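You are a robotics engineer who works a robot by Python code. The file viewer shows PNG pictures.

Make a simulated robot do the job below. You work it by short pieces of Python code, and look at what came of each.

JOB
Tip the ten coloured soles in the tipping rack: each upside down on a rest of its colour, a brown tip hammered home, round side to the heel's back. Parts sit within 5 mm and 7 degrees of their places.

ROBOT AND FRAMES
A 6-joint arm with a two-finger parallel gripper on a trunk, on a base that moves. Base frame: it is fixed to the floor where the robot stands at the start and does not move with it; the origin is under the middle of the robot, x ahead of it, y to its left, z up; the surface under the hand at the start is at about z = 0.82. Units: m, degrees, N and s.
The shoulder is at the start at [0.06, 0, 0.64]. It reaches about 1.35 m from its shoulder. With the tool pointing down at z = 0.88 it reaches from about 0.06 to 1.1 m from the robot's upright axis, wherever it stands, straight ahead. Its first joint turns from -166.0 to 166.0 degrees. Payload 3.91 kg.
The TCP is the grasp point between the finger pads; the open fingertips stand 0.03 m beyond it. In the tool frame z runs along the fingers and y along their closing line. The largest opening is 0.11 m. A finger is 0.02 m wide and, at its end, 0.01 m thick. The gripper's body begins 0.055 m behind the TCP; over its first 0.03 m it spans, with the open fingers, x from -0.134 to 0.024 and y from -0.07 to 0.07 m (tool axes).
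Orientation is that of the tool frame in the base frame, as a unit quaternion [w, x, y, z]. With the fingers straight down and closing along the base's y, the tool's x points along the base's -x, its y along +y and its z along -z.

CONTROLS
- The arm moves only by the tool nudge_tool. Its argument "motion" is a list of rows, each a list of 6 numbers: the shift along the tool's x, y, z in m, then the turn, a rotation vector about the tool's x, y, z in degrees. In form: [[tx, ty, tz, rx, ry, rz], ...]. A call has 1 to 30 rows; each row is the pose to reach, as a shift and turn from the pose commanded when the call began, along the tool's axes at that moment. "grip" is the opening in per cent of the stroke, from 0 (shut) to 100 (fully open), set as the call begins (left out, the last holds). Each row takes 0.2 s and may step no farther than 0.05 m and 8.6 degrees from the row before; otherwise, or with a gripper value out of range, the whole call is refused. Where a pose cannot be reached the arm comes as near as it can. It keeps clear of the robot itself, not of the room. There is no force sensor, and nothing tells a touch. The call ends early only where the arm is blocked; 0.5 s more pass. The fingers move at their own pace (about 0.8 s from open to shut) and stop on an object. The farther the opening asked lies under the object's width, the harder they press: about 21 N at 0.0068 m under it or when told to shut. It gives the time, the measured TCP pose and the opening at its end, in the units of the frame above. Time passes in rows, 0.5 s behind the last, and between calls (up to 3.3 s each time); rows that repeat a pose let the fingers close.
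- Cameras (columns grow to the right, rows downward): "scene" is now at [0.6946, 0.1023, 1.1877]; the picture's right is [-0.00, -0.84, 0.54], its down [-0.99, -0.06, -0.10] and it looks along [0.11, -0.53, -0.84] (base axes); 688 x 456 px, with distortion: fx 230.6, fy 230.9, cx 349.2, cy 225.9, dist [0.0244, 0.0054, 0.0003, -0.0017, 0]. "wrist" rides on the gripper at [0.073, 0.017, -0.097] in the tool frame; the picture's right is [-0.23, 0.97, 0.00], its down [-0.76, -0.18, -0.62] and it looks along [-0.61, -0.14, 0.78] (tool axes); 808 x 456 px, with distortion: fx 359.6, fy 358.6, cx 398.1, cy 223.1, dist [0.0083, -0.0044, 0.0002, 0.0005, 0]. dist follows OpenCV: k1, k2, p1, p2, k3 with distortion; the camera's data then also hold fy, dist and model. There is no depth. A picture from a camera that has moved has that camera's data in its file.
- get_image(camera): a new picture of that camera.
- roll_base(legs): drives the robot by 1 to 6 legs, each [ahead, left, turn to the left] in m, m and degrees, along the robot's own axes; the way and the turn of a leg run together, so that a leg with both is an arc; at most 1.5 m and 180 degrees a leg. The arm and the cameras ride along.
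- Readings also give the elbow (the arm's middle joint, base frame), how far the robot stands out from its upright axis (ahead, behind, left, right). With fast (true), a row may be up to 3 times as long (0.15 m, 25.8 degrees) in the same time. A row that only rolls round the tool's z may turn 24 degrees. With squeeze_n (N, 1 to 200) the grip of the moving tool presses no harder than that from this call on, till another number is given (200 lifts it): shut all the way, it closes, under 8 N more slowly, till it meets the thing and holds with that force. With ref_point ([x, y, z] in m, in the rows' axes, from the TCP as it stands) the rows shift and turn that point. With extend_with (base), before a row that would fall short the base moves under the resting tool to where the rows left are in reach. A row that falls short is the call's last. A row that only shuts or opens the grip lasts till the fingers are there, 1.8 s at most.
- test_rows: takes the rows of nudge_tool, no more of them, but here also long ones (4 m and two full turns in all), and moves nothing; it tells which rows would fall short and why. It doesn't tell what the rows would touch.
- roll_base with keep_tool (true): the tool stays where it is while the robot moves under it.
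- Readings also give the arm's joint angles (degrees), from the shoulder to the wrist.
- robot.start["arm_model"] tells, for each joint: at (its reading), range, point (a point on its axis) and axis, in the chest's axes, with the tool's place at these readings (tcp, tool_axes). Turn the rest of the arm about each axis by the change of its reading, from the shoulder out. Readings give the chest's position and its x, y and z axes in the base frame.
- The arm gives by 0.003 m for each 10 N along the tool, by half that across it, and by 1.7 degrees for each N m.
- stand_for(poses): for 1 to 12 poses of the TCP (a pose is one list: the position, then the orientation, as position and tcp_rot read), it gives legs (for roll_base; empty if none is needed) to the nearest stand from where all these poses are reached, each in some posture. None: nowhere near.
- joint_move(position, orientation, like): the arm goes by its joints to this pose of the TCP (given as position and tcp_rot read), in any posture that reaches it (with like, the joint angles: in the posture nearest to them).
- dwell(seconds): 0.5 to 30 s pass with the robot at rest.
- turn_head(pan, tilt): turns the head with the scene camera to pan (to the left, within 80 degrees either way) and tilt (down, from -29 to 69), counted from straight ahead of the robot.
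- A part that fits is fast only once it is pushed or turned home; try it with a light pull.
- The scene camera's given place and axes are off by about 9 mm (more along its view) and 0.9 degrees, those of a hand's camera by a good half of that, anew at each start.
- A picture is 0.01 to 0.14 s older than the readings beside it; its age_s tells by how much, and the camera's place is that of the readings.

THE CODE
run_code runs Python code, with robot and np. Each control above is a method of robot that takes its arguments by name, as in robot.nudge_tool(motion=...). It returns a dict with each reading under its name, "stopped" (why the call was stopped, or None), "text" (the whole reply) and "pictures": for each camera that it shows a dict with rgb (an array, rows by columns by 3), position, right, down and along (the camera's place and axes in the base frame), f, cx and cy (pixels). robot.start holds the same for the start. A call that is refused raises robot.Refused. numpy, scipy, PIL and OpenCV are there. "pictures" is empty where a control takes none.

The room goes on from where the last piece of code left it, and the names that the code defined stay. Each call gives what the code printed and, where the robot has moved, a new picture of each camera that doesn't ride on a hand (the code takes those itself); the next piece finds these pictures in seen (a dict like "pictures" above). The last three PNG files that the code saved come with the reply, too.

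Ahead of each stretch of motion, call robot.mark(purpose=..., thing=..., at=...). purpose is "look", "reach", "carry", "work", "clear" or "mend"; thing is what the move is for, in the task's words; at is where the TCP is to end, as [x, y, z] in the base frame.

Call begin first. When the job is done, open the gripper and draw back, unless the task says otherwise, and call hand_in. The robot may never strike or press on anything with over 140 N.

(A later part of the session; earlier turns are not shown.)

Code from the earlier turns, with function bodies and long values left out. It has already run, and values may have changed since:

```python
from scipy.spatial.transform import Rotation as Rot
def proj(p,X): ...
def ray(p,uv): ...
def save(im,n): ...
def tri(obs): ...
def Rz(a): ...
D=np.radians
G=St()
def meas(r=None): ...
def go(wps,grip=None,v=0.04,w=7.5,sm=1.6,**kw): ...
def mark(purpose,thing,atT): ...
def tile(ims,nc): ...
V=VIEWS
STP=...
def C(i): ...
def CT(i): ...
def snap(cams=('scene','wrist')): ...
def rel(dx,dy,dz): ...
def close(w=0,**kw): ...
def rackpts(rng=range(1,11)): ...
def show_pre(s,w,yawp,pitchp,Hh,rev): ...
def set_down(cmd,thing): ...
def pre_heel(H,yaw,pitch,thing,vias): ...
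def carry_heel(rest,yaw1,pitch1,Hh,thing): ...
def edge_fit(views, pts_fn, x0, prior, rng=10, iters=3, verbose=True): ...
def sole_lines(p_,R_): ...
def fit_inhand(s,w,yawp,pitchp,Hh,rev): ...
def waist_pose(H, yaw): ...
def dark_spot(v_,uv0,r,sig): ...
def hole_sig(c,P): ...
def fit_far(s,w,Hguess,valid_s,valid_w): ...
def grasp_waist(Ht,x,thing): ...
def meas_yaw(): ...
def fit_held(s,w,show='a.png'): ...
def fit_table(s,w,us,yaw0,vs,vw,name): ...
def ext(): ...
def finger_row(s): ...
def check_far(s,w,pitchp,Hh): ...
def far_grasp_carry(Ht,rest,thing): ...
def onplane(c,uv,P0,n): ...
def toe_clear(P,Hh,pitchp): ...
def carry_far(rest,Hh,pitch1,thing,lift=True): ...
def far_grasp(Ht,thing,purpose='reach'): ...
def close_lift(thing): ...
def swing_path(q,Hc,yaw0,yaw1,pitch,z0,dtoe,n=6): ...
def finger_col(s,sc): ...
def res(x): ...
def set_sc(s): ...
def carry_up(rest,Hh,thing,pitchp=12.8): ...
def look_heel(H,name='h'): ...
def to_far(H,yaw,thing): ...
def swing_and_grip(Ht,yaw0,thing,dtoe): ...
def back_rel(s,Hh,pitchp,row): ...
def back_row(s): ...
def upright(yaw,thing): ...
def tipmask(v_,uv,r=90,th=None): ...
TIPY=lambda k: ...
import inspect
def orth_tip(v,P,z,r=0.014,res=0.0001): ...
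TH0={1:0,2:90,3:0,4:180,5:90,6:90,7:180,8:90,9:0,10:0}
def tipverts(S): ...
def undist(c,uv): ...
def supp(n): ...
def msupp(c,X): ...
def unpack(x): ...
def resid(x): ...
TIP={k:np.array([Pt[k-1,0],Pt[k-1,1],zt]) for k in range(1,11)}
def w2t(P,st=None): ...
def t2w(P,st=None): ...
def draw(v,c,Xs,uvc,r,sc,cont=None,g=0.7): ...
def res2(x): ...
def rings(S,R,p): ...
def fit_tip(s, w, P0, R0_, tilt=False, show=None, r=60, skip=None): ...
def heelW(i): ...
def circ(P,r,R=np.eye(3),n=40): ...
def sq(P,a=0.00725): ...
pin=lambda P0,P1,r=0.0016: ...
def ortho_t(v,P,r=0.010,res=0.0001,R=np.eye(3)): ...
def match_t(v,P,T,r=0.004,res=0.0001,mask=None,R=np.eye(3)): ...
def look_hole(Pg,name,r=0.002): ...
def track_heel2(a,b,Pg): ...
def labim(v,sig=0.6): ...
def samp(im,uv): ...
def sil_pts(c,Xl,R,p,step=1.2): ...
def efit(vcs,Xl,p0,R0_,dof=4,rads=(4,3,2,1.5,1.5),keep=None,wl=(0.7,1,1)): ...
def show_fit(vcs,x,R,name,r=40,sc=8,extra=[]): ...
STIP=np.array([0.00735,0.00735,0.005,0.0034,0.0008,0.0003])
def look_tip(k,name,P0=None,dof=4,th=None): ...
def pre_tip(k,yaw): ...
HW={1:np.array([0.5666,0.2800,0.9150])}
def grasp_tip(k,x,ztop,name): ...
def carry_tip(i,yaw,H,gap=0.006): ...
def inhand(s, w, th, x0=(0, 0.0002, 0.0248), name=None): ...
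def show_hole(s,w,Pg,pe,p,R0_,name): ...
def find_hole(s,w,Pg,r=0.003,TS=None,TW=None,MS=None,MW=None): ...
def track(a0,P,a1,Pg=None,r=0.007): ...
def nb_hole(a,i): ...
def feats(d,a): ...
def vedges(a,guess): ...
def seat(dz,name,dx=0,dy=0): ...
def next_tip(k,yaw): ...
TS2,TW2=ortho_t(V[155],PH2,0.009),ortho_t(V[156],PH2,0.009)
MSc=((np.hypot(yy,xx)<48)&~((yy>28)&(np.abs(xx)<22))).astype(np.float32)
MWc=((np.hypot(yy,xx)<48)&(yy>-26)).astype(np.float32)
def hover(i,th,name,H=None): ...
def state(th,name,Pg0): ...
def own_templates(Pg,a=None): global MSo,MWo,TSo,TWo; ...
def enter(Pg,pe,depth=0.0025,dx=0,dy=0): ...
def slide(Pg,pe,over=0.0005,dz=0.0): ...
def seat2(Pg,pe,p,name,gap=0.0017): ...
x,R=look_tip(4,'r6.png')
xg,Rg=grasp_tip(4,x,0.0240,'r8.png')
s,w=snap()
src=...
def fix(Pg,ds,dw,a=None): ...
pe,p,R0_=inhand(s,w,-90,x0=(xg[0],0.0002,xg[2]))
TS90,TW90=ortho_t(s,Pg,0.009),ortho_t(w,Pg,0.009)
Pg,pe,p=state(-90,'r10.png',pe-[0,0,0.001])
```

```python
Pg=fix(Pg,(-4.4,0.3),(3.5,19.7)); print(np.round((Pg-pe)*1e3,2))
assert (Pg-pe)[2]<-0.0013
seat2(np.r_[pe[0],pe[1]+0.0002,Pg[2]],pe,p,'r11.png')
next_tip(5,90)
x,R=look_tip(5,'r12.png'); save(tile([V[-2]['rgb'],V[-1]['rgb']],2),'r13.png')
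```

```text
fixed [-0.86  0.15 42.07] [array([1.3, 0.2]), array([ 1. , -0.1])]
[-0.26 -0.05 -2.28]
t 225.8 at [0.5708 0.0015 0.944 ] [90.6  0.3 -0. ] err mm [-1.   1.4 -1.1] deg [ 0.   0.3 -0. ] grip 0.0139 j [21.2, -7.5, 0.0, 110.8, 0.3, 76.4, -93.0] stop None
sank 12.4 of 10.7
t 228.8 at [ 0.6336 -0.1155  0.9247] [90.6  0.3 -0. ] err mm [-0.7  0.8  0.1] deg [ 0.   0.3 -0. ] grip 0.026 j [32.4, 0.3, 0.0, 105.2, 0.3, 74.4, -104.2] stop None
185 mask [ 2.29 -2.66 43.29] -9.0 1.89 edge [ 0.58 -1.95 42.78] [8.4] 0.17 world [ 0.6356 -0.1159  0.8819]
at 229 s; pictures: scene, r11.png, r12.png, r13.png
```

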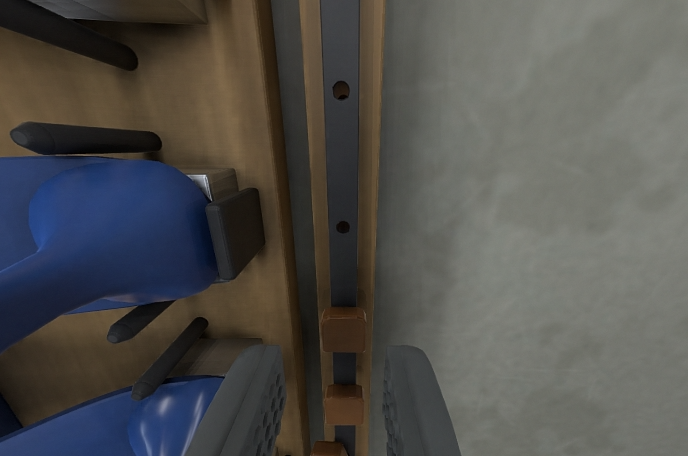

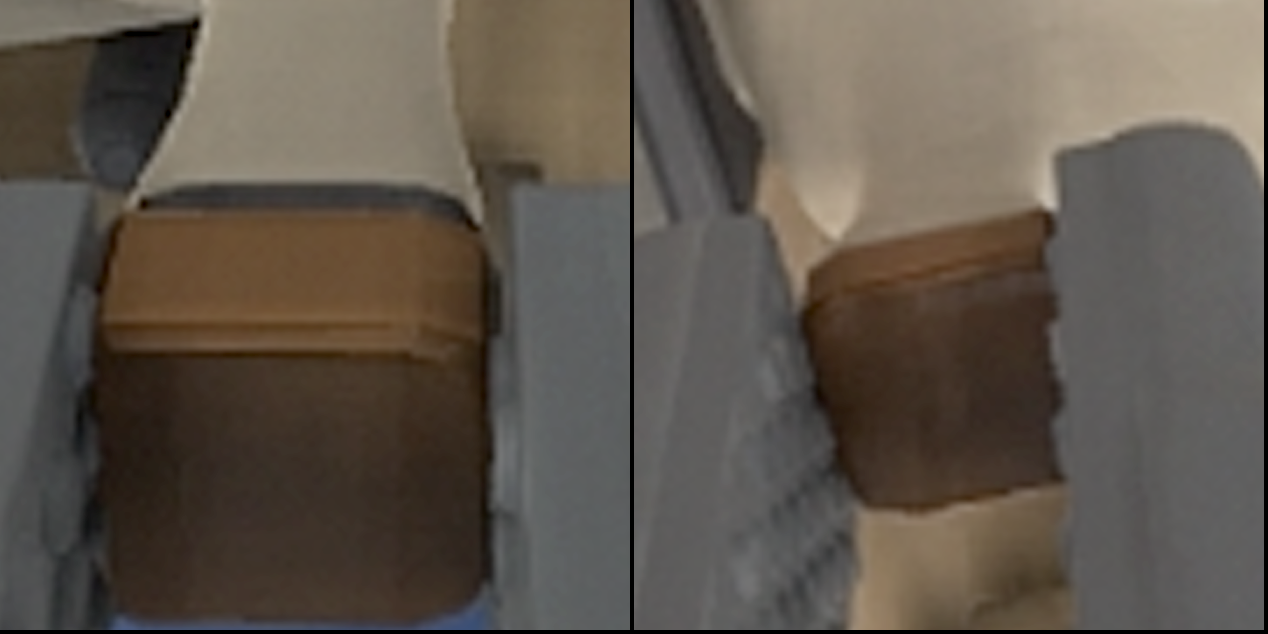

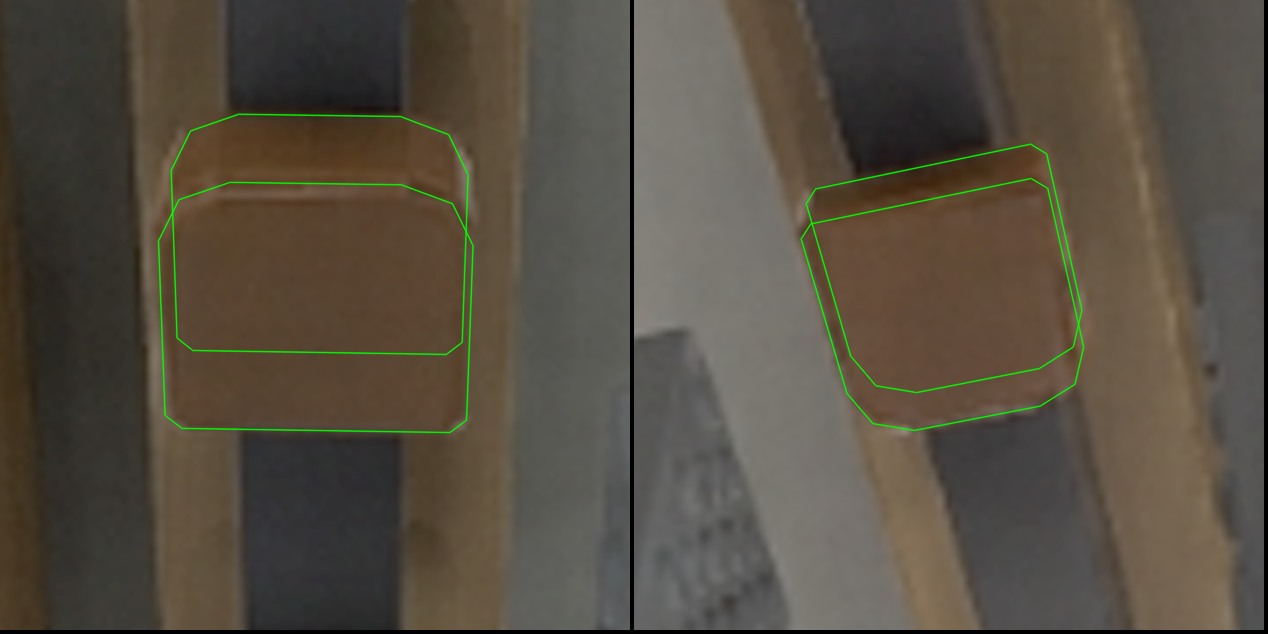

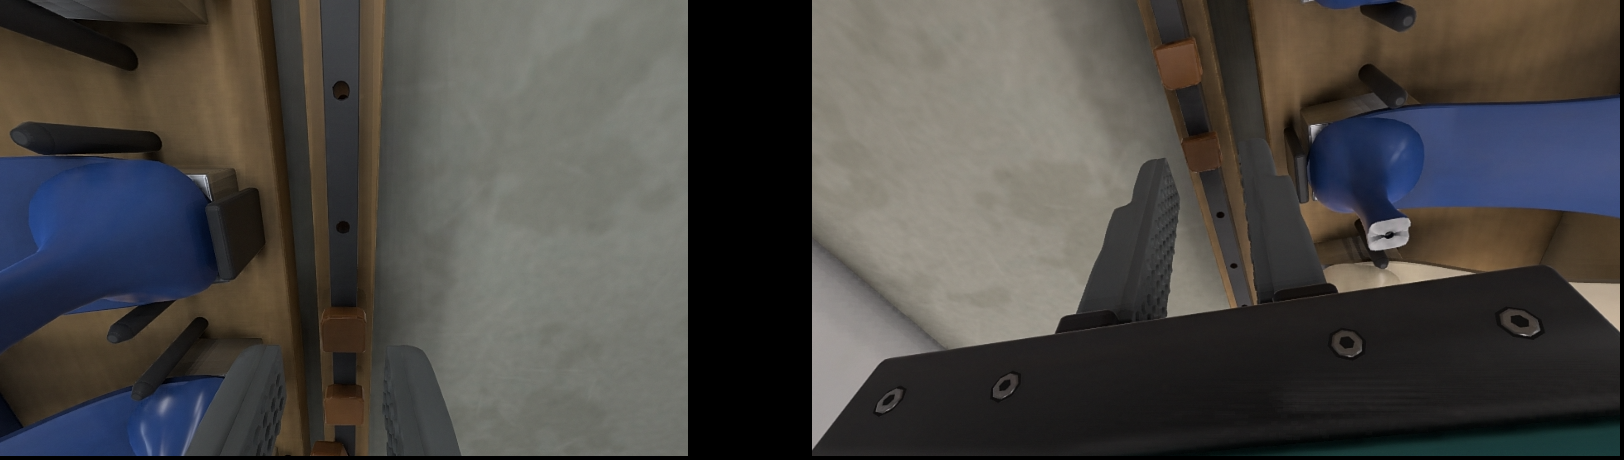

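```python
w=V[-1]; uw=dark_spot(w,np.array([577.,235]),5,1.5); Pw=CT(w)['position']; d=ray(CT(w),uw)[0]; zt_=x[2]-(0.9151-0.8804); HW[5]=t2w(Pw+d*(zt_-Pw[2])/d[2]); print(HW[5],heelW(5))
xg,Rg=grasp_tip(5,x,0.0240,'s1.png')
carry_tip(5,0,np.r_[0.5*(HW[5]+heelW(5))[:2]+[0.0008,-0.0007],0.915],gap=0.005)
Pg,pe,p=hover(5,0,'s2.png')
```

```text
[ 0.5714 -0.0875  0.9167] [ 0.5708 -0.0893  0.9159]
t 230.0 at [ 0.6359 -0.1161  0.9052] [90.6  0.3 -0. ] err mm [-0.5  0.8 -0.6] deg [ 0.   0.3 -0. ] grip 0.026 j [32.3, 0.9, 0.0, 106.4, 0.4, 72.5, -104.2] stop None
187 before closing [ 0.35  1.08 24.31] [-0.8] 0.21
t 230.5 at [ 0.6355 -0.1158  0.9057] [90.7  0.3  0.2] err mm [-0.9  1.1 -0.1] deg [0.1 0.3 0.2] grip 0.0141 j [32.3, 0.9, 0.0, 106.3, 0.3, 72.7, -104.1] stop None
t 234.0 at [ 0.571  -0.0883  0.965 ] [ 0.7 -0.3  0.2] err mm [-0.9  0.8  0.5] deg [ 0.1 -0.3  0.2] grip 0.014 j [30.9, -6.6, 0.0, 107.8, 0.2, 78.8, -12.6] stop None
189
hole [ 0.39  0.23 50.67] [array([-0., -0.]), array([0., 0.])] 0.92 0.94
held tip [ 0.48  0.2  25.02] edge res [-0.3 -0.4  0.1  0.2] pin y 0.25
hole - pin [-0.09 -0.02  5.95] world [ 0.5703 -0.0879  0.9143]
at 234 s; pictures: scene, s1.png, s2.png
```

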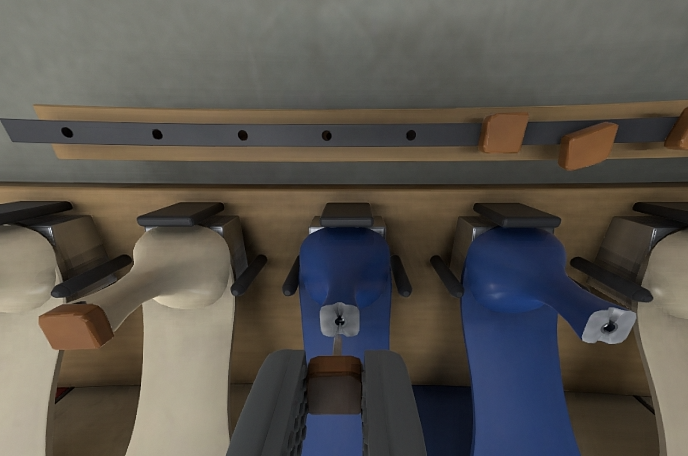

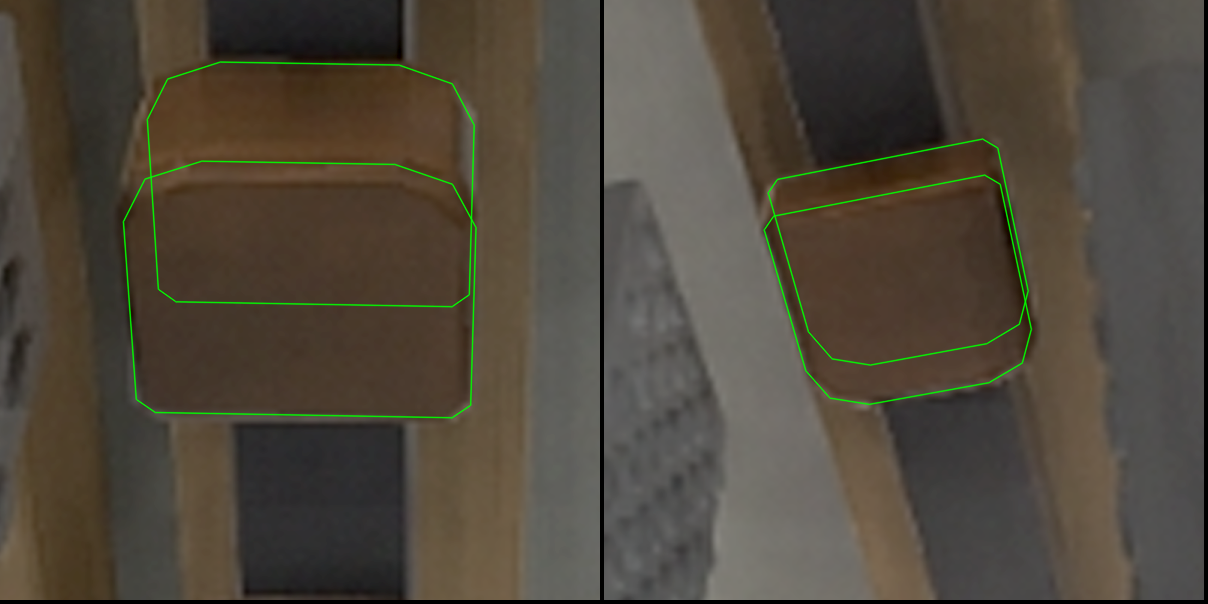

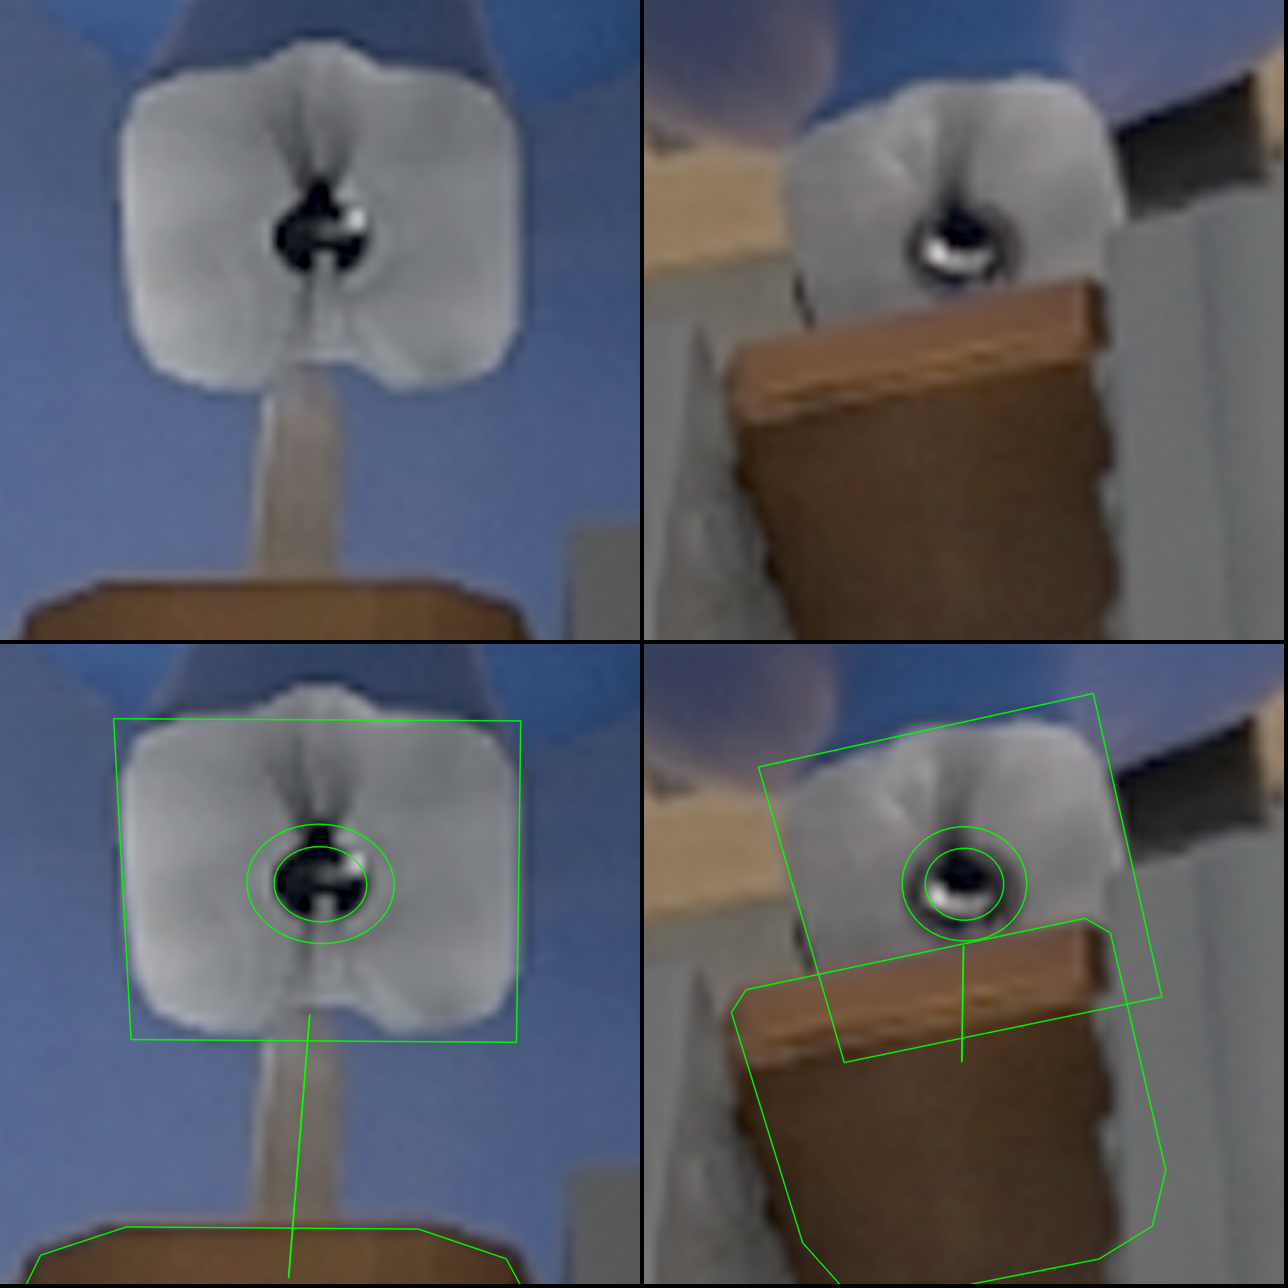

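```python
own_templates(Pg); enter(Pg,pe)
Pg,pe,p=state(0,'s3.png',pe-[0,0,0.0012])
```

```text
t 235.0 at [ 0.5708 -0.0885  0.9566] [ 0.7 -0.3  0.3] err mm [-1.2  0.6  0.5] deg [ 0.1 -0.3  0.3] grip 0.014 j [31.0, -6.4, 0.0, 108.6, 0.3, 78.0, -12.8] stop None
sank 8.4 of 8.4
191
hole [ 0.7   0.92 42.33] [array([-0.3, -0.1]), array([-0.2,  0. ])] 0.84 0.73
held tip [ 0.49  0.2  25.03] edge res [-0.2 -0.4 -0.   0.1] pin y 0.4
hole - pin [ 0.21  0.52 -2.4 ]
at 235 s; pictures: scene, s3.png
```

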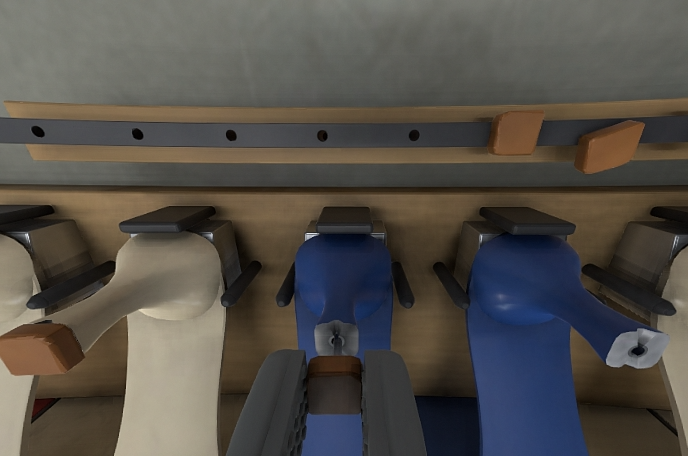

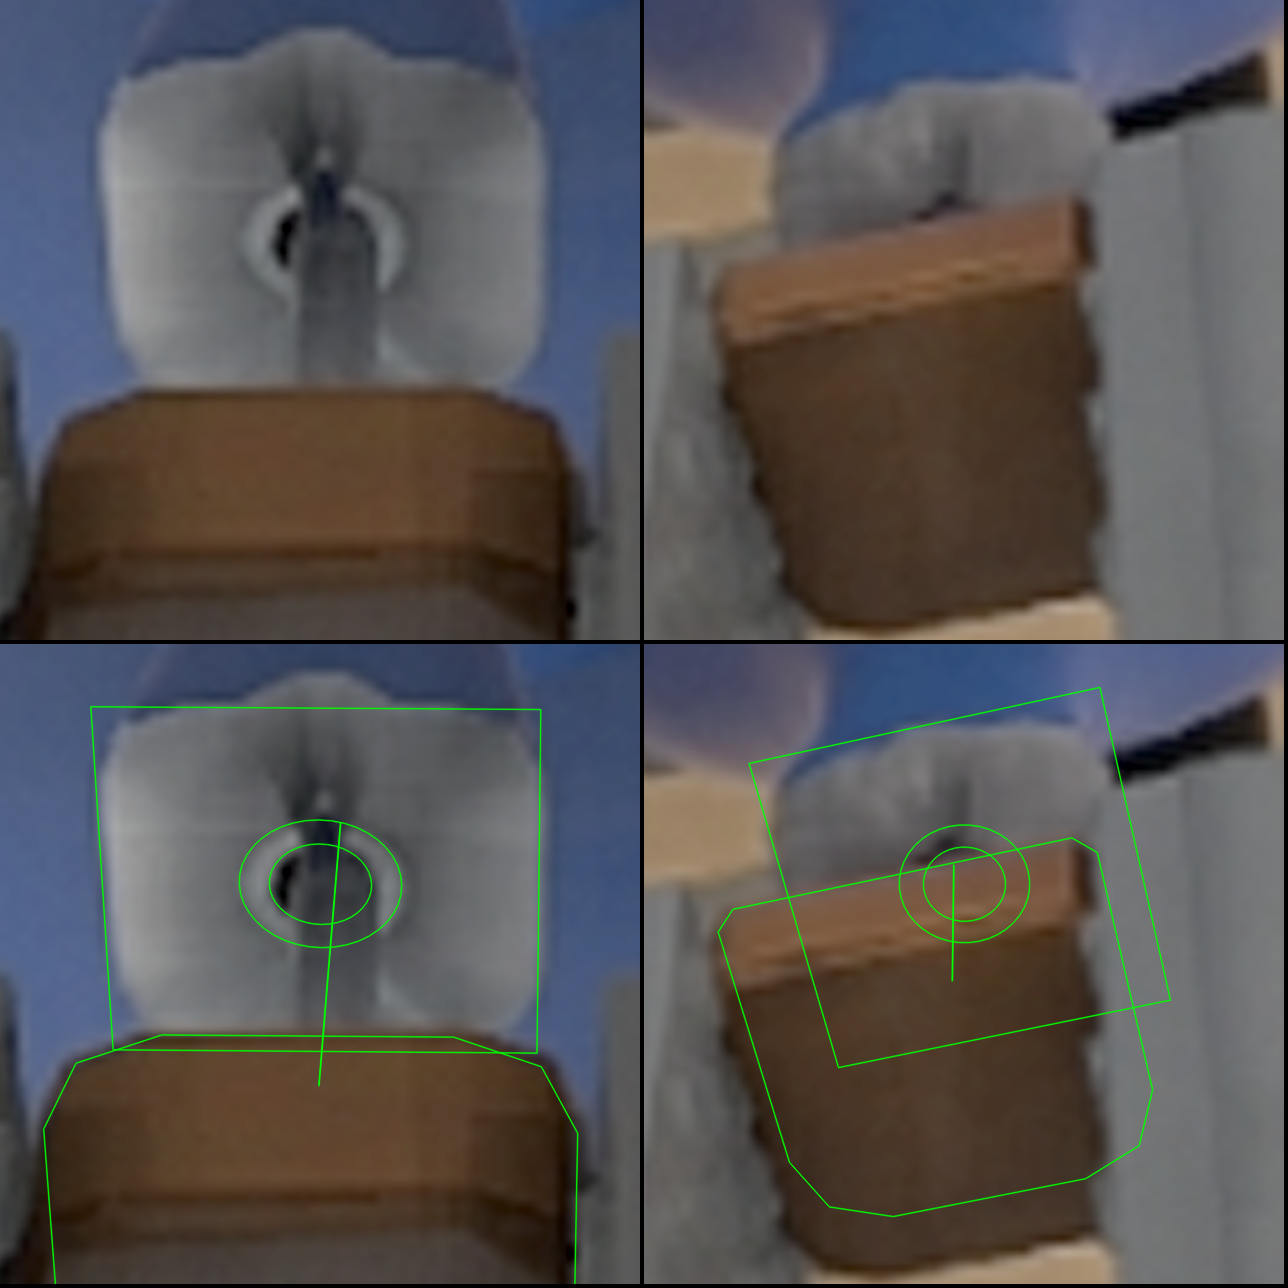

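```python
HW[6]=t2w(nb_hole(189,6),V[189]['st'])
seat2(Pg,pe,p,'s4.png')
next_tip(6,0)
x,R=look_tip(6,'s5.png'); s,w=V[-2],V[-1]
P7=w2t(TIP[7])
save(tile([draw(v,CT(v),[],proj(CT(v),P7),65,5.5) for v in (s,w)],2),'s6.png')
```

```text
heel 6 [ 0.0001 -0.0934  0.0502] [array([-0.4, -0.1]), array([-0.1,  0.1])] [ 0.5718 -0.1816  0.9144]
t 235.9 at [ 0.5715 -0.0867  0.9471] [ 0.7 -0.3  0.2] err mm [-0.4  2.   1.7] deg [ 0.1 -0.3  0.2] grip 0.014 j [30.9, -6.3, 0.0, 109.6, 0.2, 76.9, -12.6] stop None
sank 9.5 of 10.6
t 238.2 at [ 0.6326 -0.1507  0.9264] [0.7 0.2 0.3] err mm [-2.1  1.7  1.8] deg [0.1 0.2 0.3] grip 0.026 j [35.6, 1.0, 0.0, 104.2, 0.4, 74.6, -17.4] stop None
195 mask [-3.02 -2.34 44.8 ] -0.3 0.51 edge [-3.14 -2.42 44.89] [0.4] 0.3 world [ 0.636  -0.1529  0.8815]
at 238 s; pictures: scene, s4.png, s5.png, s6.png
```

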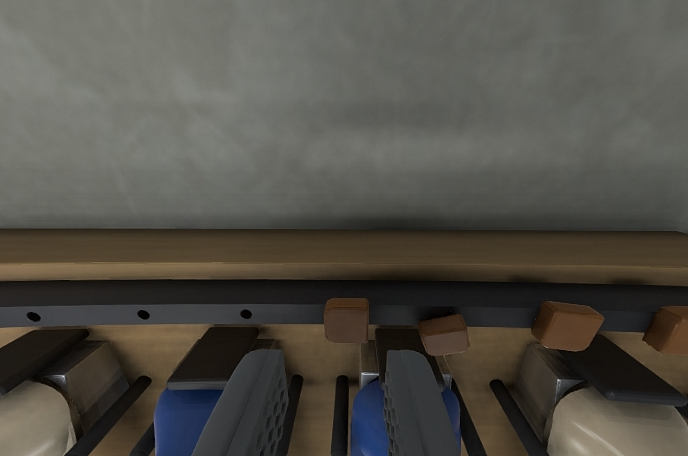

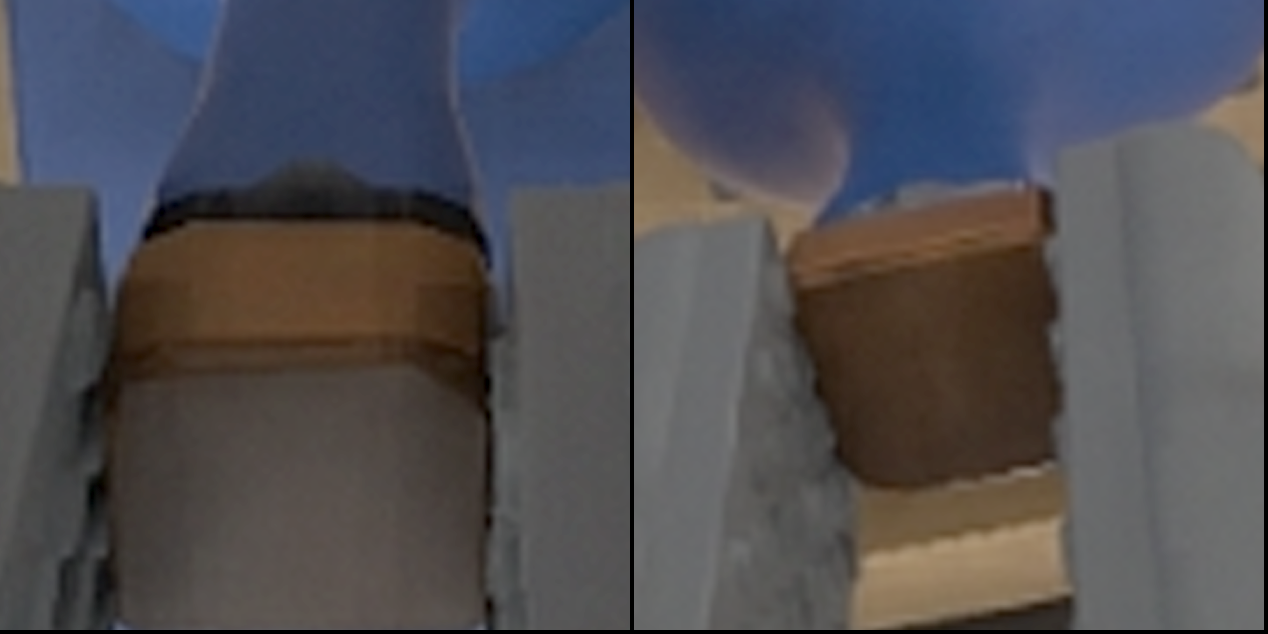

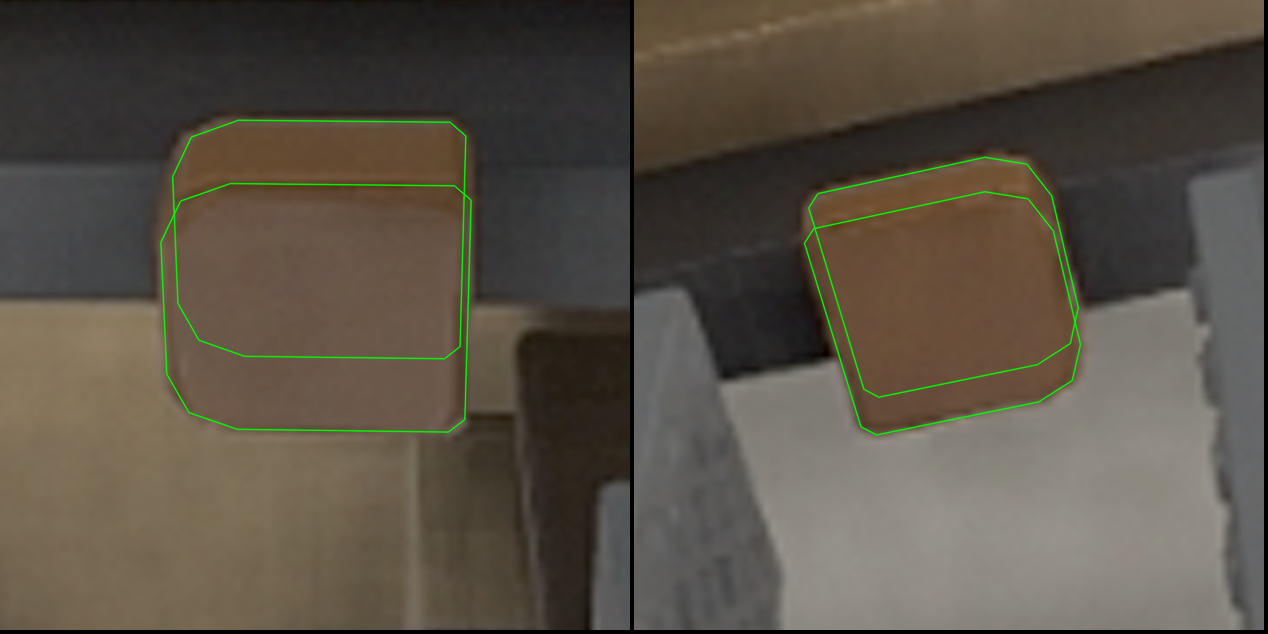

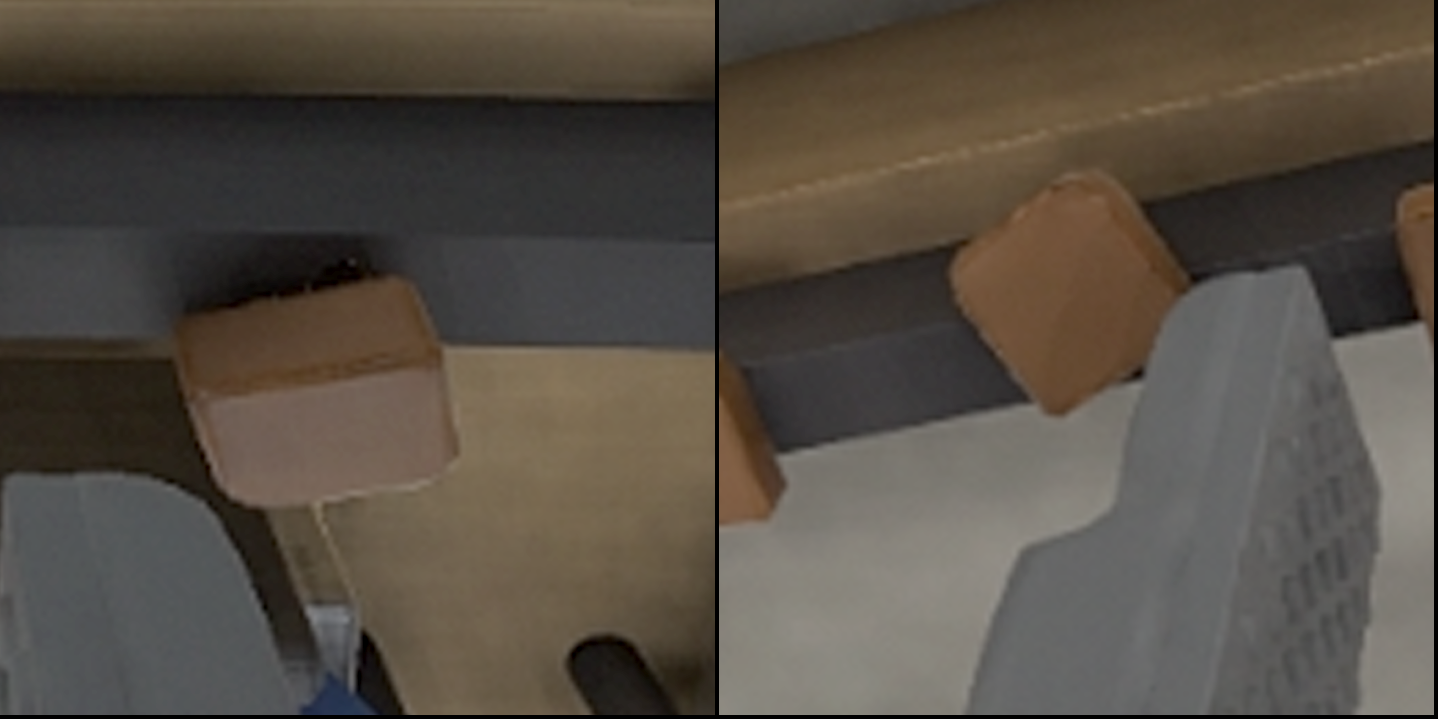

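```python
x6=x.copy(); st=s['st']; tp,tR=STP[st]
best7=None
for tilt in (10,20,30):
  for yw in (195,205):
    Rw=Rot.from_rotvec([0,-tilt,0],degrees=True).as_matrix()@Rz(D(yw))
    xm,Rm,md,co=fit_tip(s,w,w2t(TIP[7]+[-0.004,0,0.001]),tR.T@Rw,tilt=True)
    if best7 is None or co<best7[3]: best7=(xm,Rm,md,co)
xm,Rm,md,co=best7; print(xm,md)
vcs=[(s,CT(s)),(w,CT(w))]
x7,R7,md,ob=efit(vcs,tipverts(STIP),xm[:3],Rm,dof=6,rads=(2.5,2,1.5,1.5))
W7=t2w(x7[:3]); RW7=tR@R7; print(x7,md,W7,'\n',RW7,'tilt',np.degrees(np.arccos(RW7[2,2])))
show_fit(vcs,x7,R7,'s7.png',r=45,sc=7,extra=[np.array([x7[:3],x7[:3]-R7[:,2]*0.0197])])
ims=[]
for a in (189,191,185,186):
    c=C(a); ims.append(draw(V[a],c,rings(STIP,RW7,W7)[1:]+[np.array([W7,W7-RW7[:,2]*0.0197])],proj(c,W7),50,6))
save(tile(ims,2),'s8.png')
Vt=tipverts(STIP)@R7.T+x7[:3]; print('nearest y to tip 6',Vt[:,1].max()-x6[1])
```

```text
[ 0.0039 -0.0371  0.0452  5.0274 -0.8042 -0.5827] 0.46196841162775115
[ 0.0037 -0.0366  0.0447  1.1656  2.3582  3.9298] 0.1914743437428407 [ 0.6296 -0.1872  0.8815] 
 [[-0.9062  0.3502 -0.237 ]
 [-0.3614 -0.9324  0.0041]
 [-0.2196  0.0893  0.9715]] tilt 13.712705266238382
nearest y to tip 6 -0.02497207270409636
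at 238 s; pictures: s7.png, s8.png
```

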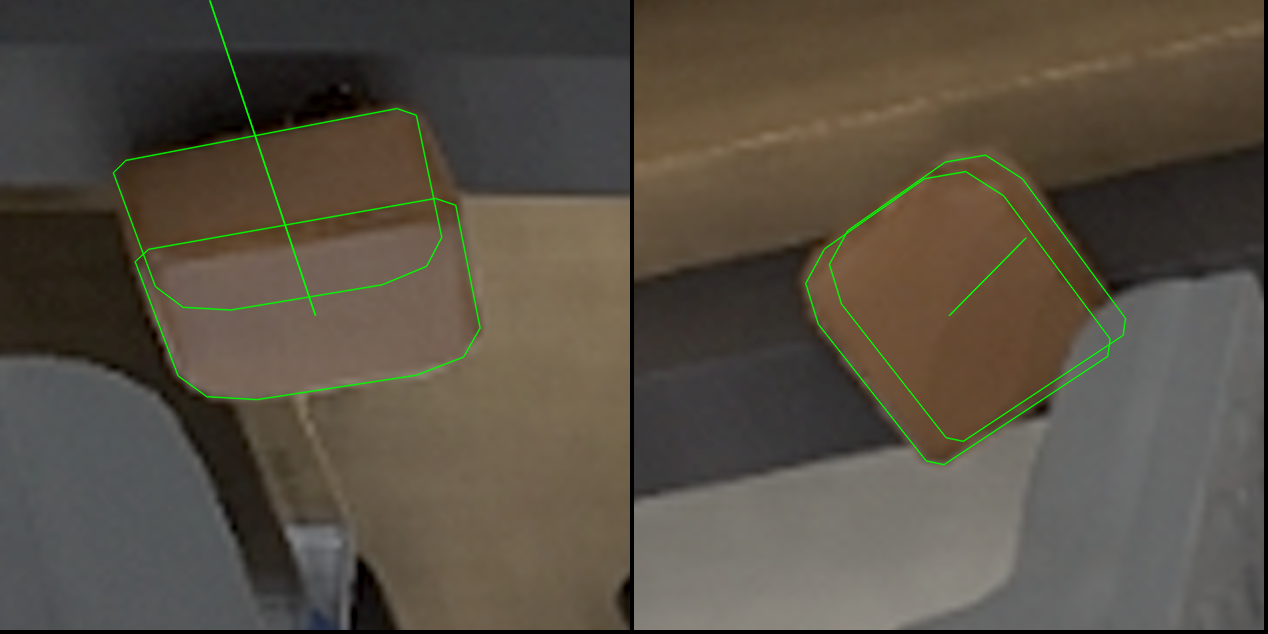

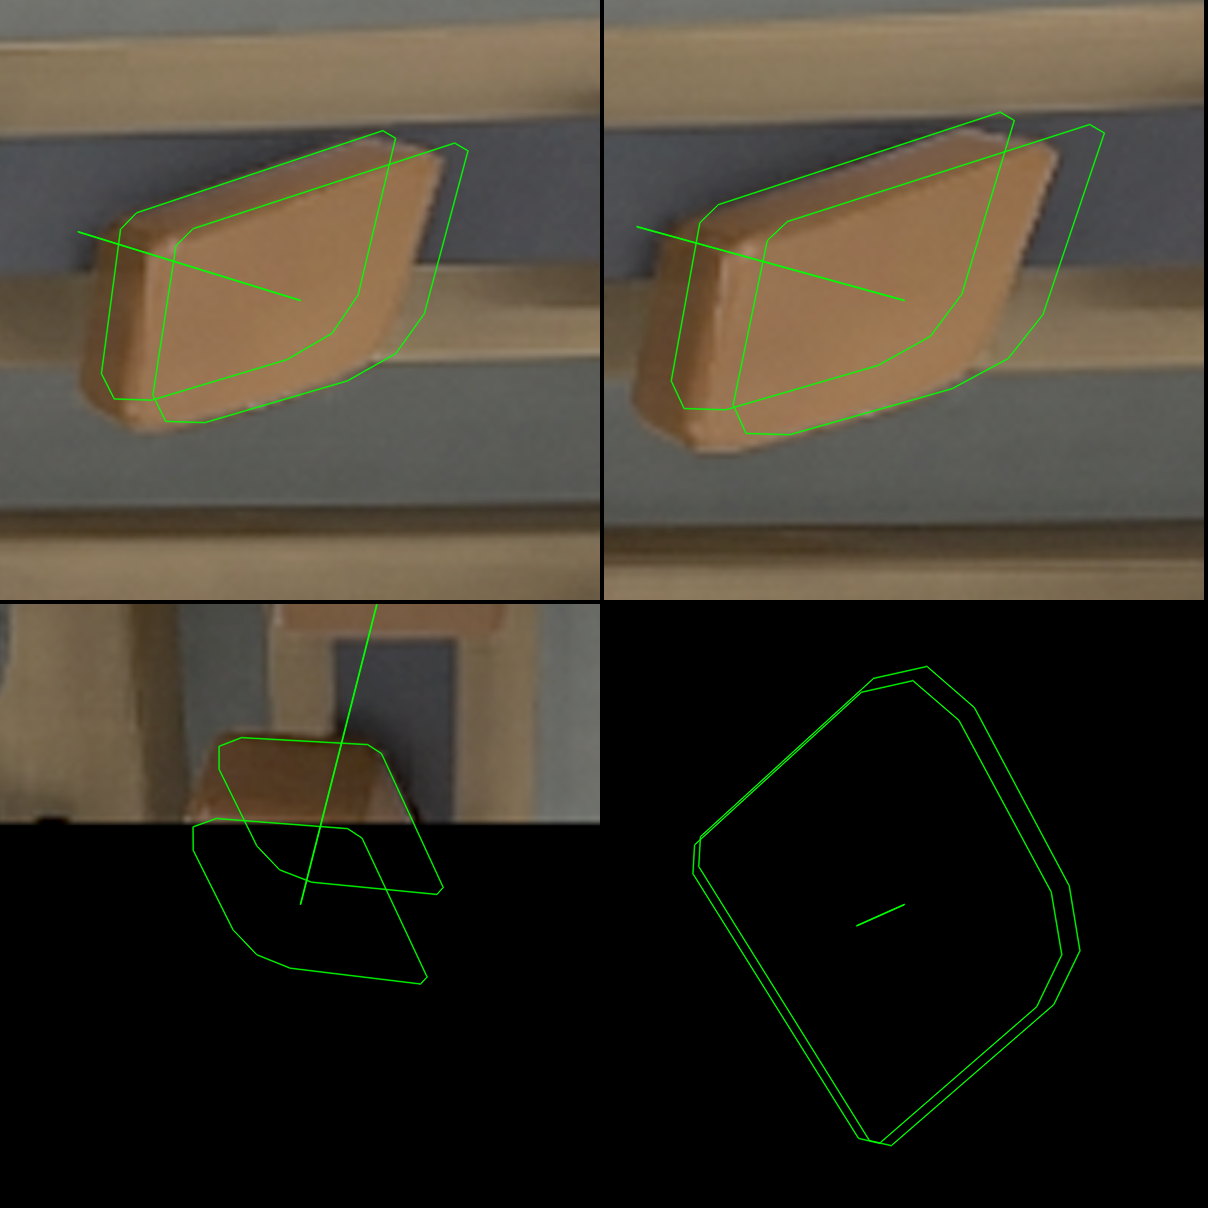

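```python
def grasp_tip(k,x,ztop,name,grip=None,R0_=None):
    tgt=rel(x[0],x[1]-0.0002,x[2]-ztop); mid=rel(x[0],x[1]-0.0002,x[2]-ztop-0.008)
    go([mid,tgt],v=0.015,sm=1.0,grip=grip)
    s,w=snap(); set_sc(s); tp,tR=meas(); vcs=[(s,CT(s)),(w,CT(w))]
    x,R,md,ob=efit(vcs,tipverts(STIP),np.array([0,0.0002,ztop]),tR.T@Rz(D(TH0[k]+0.6)) if R0_ is None else R0_,rads=(5,4,3,2,1.5,1.5))
    print(s['id'],'before closing',np.round(x[:3]*1e3,2),np.round(x[3:],1),round(md,2)); show_fit(vcs,x,R,name,r=50,sc=6)
    assert abs(x[1])<0.0016 and abs(x[0])<0.0025 and abs(x[2]-ztop)<0.0016
    close(); assert 0.0125<G.last['grip_width']<0.0155
    return x,R
xg,Rg=grasp_tip(6,x6,0.0246,'s9.png',grip=0.0215)
carry_tip(6,-90,np.r_[HW[6][:2]+[0.0005,-0.0005],0.915],gap=0.005)
s,w=snap(); set_sc(s); print(s['id'])
Pg=find_hole(s,w,w2t(HW[6]),0.004,TS90,TW90,MSc,MWc)
pe,p,R0_=inhand(s,w,90,x0=(xg[0],0.0002,xg[2])); show_hole(s,w,Pg,pe,p,R0_,'s10.png'); print(np.round((Pg-pe)*1e3,2))
```

```text
t 239.0 at [ 0.6378 -0.1535  0.9067] [0.7 0.1 0.2] err mm [-0.   1.5  2.4] deg [0.1 0.1 0.2] grip 0.021 j [35.7, 1.9, 0.0, 105.3, 0.4, 72.7, -17.5] stop None
197 before closing [ 1.65  1.42 24.87] [1.] 0.33
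t 239.6 at [ 0.6379 -0.1533  0.9067] [ 0.7 -0.1  0.3] err mm [-0.   1.7  2.4] deg [ 0.1 -0.1  0.3] grip 0.0142 j [35.8, 2.0, 0.0, 105.2, 0.4, 72.8, -17.6] stop None
t 243.0 at [ 0.5721 -0.1809  0.9663] [-89.3  -0.2  -0. ] err mm [-0.2  1.2  1.8] deg [ 0.1 -0.2 -0. ] grip 0.0142 j [40.4, -4.0, 0.0, 105.3, 0.1, 78.9, 67.9] stop None
199
hole [ 0.74  0.4  51.09] [array([-0.3, -0. ]), array([-0.2,  0. ])] 0.28 0.7
held tip [ 1.47  0.2  24.41] edge res [-0.3 -0.2 -0.3 -0.4] pin y 0.75
[-0.73 -0.35  6.98]
at 243 s; pictures: scene, s9.png, s10.png
```

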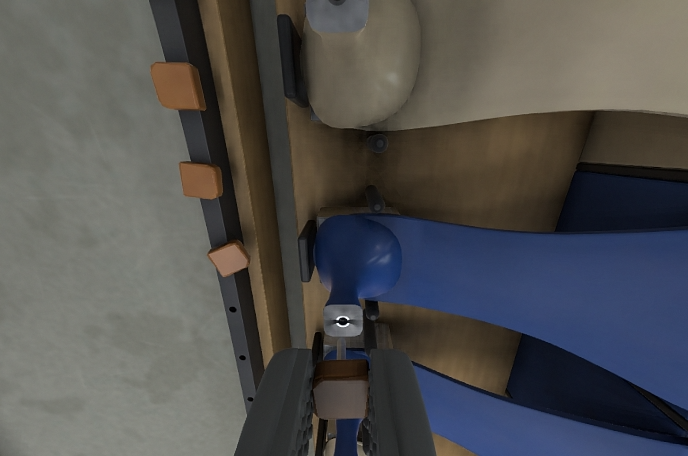

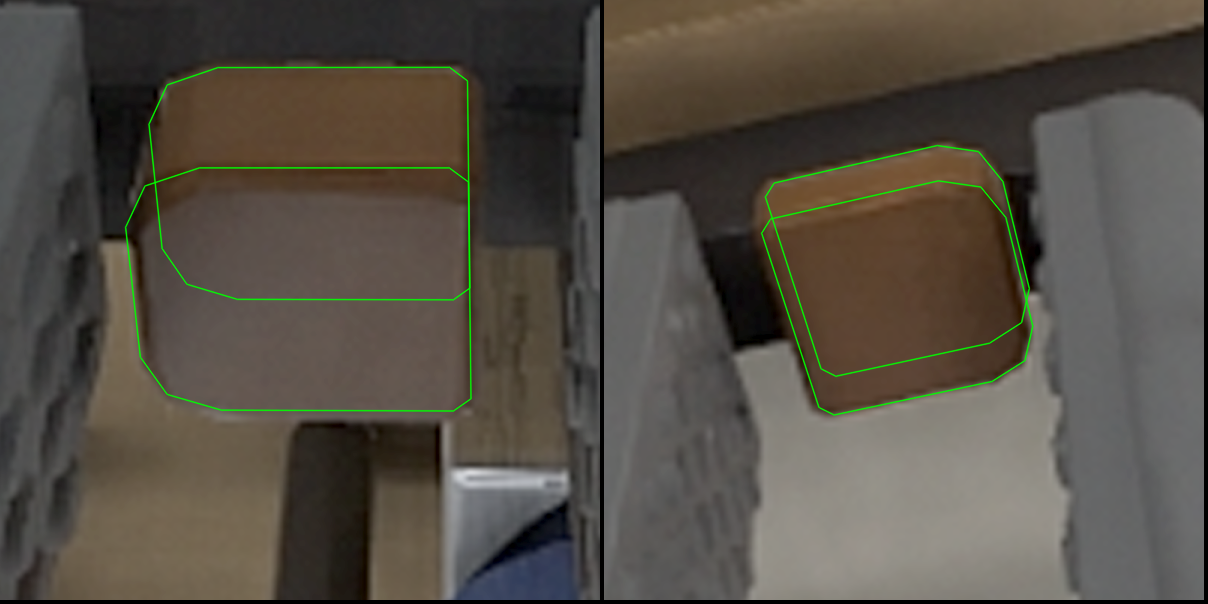

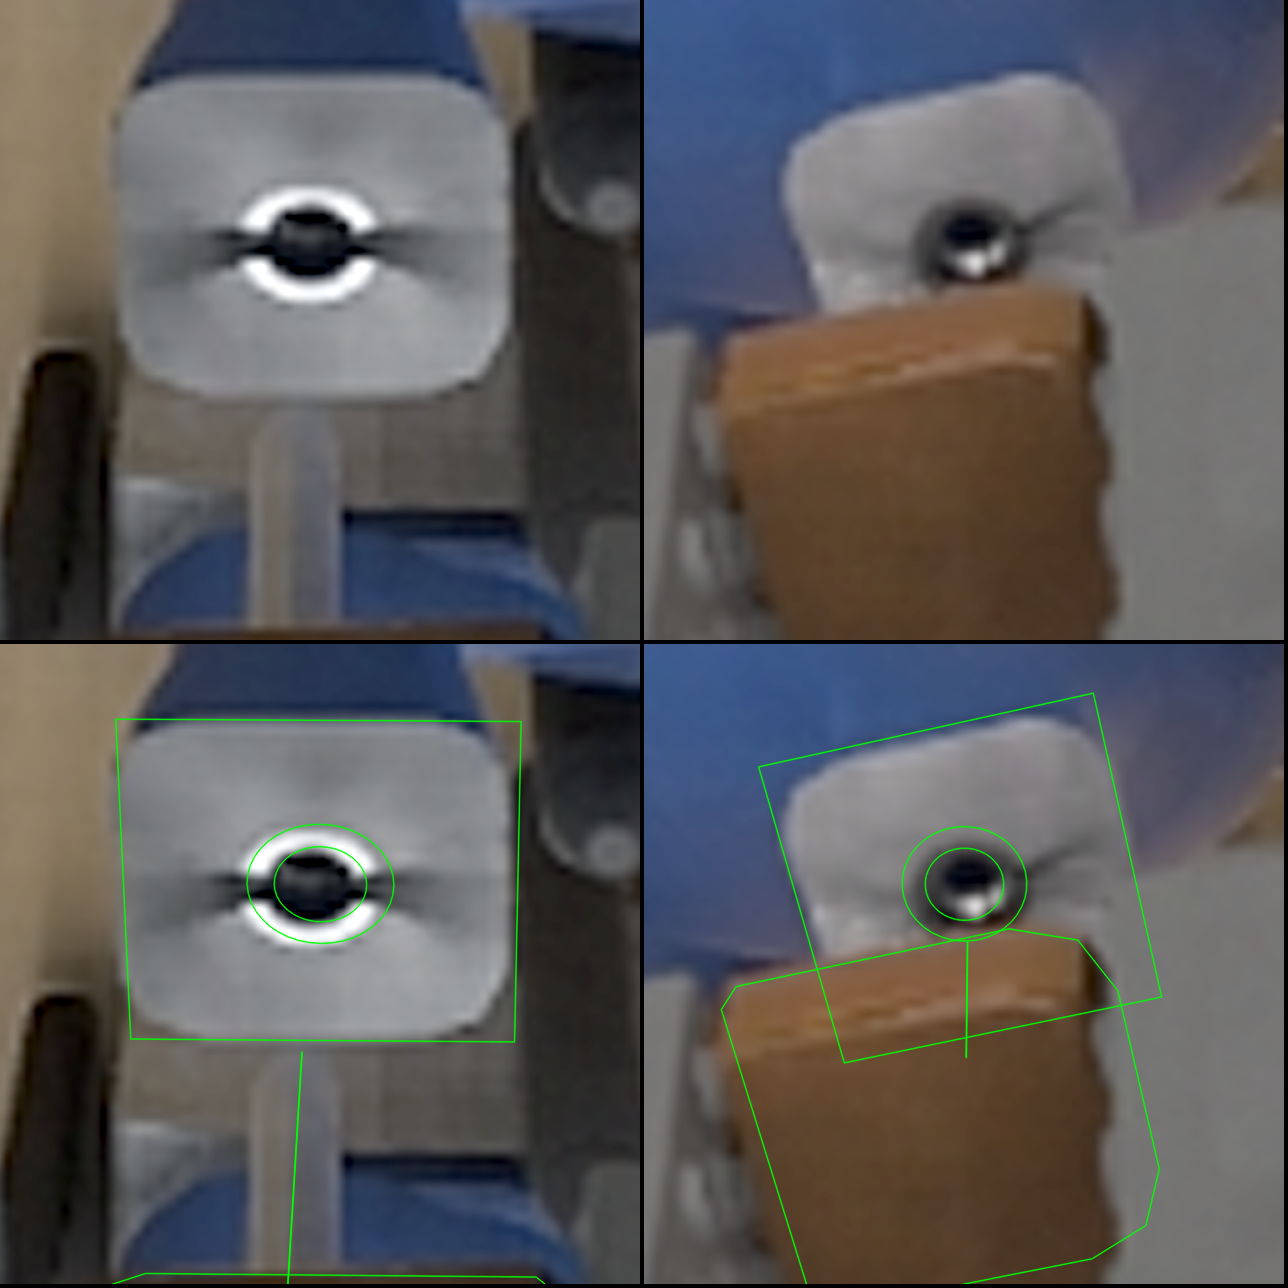

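```python
Pg=fix(Pg,(-1.1,0.4),(0.5,0.3)); pe[1]=0.00085; print(np.round((Pg-pe)*1e3,2)); HW[6]=t2w(Pg)
own_templates(Pg); enter(Pg,pe)
def state(th,name,Pg0):
    s,w=snap(); set_sc(s); print(s['id'])
    Pg=find_hole(s,w,Pg0,0.0012,TSo,TWo,MSo,MWo)
    pe,p,R0_=inhand(s,w,th,x0=(xg[0],0.0002,xg[2])); print('hole - pin',np.round((Pg-pe)*1e3,2))
    show_hole(s,w,Pg,pe,p,R0_,name); return Pg,pe,p
Pg,pe,p=state(90,'s11.png',pe-[0,0,0.0012])
```

```text
fixed [ 0.68  0.7  50.8 ] [array([0.2, 0. ]), array([ 0.2, -0. ])]
[-0.79 -0.15  6.69]
t 244.1 at [ 0.5726 -0.182   0.9561] [-89.3  -0.2  -0. ] err mm [0.5 0.9 0.8] deg [ 0.1 -0.2 -0. ] grip 0.0142 j [40.5, -3.8, 0.0, 106.1, 0.1, 77.9, 67.8] stop None
sank 10.2 of 9.2
201
hole [ 1.47  1.   41.3 ] [array([-0., -0.]), array([0., 0.])] 0.84 0.9
held tip [ 1.44  0.2  24.35] edge res [-0.3 -0.3 -0.3 -0.2] pin y 0.45
hole - pin [ 0.03  0.55 -2.76]
at 244 s; pictures: scene, s11.png
```

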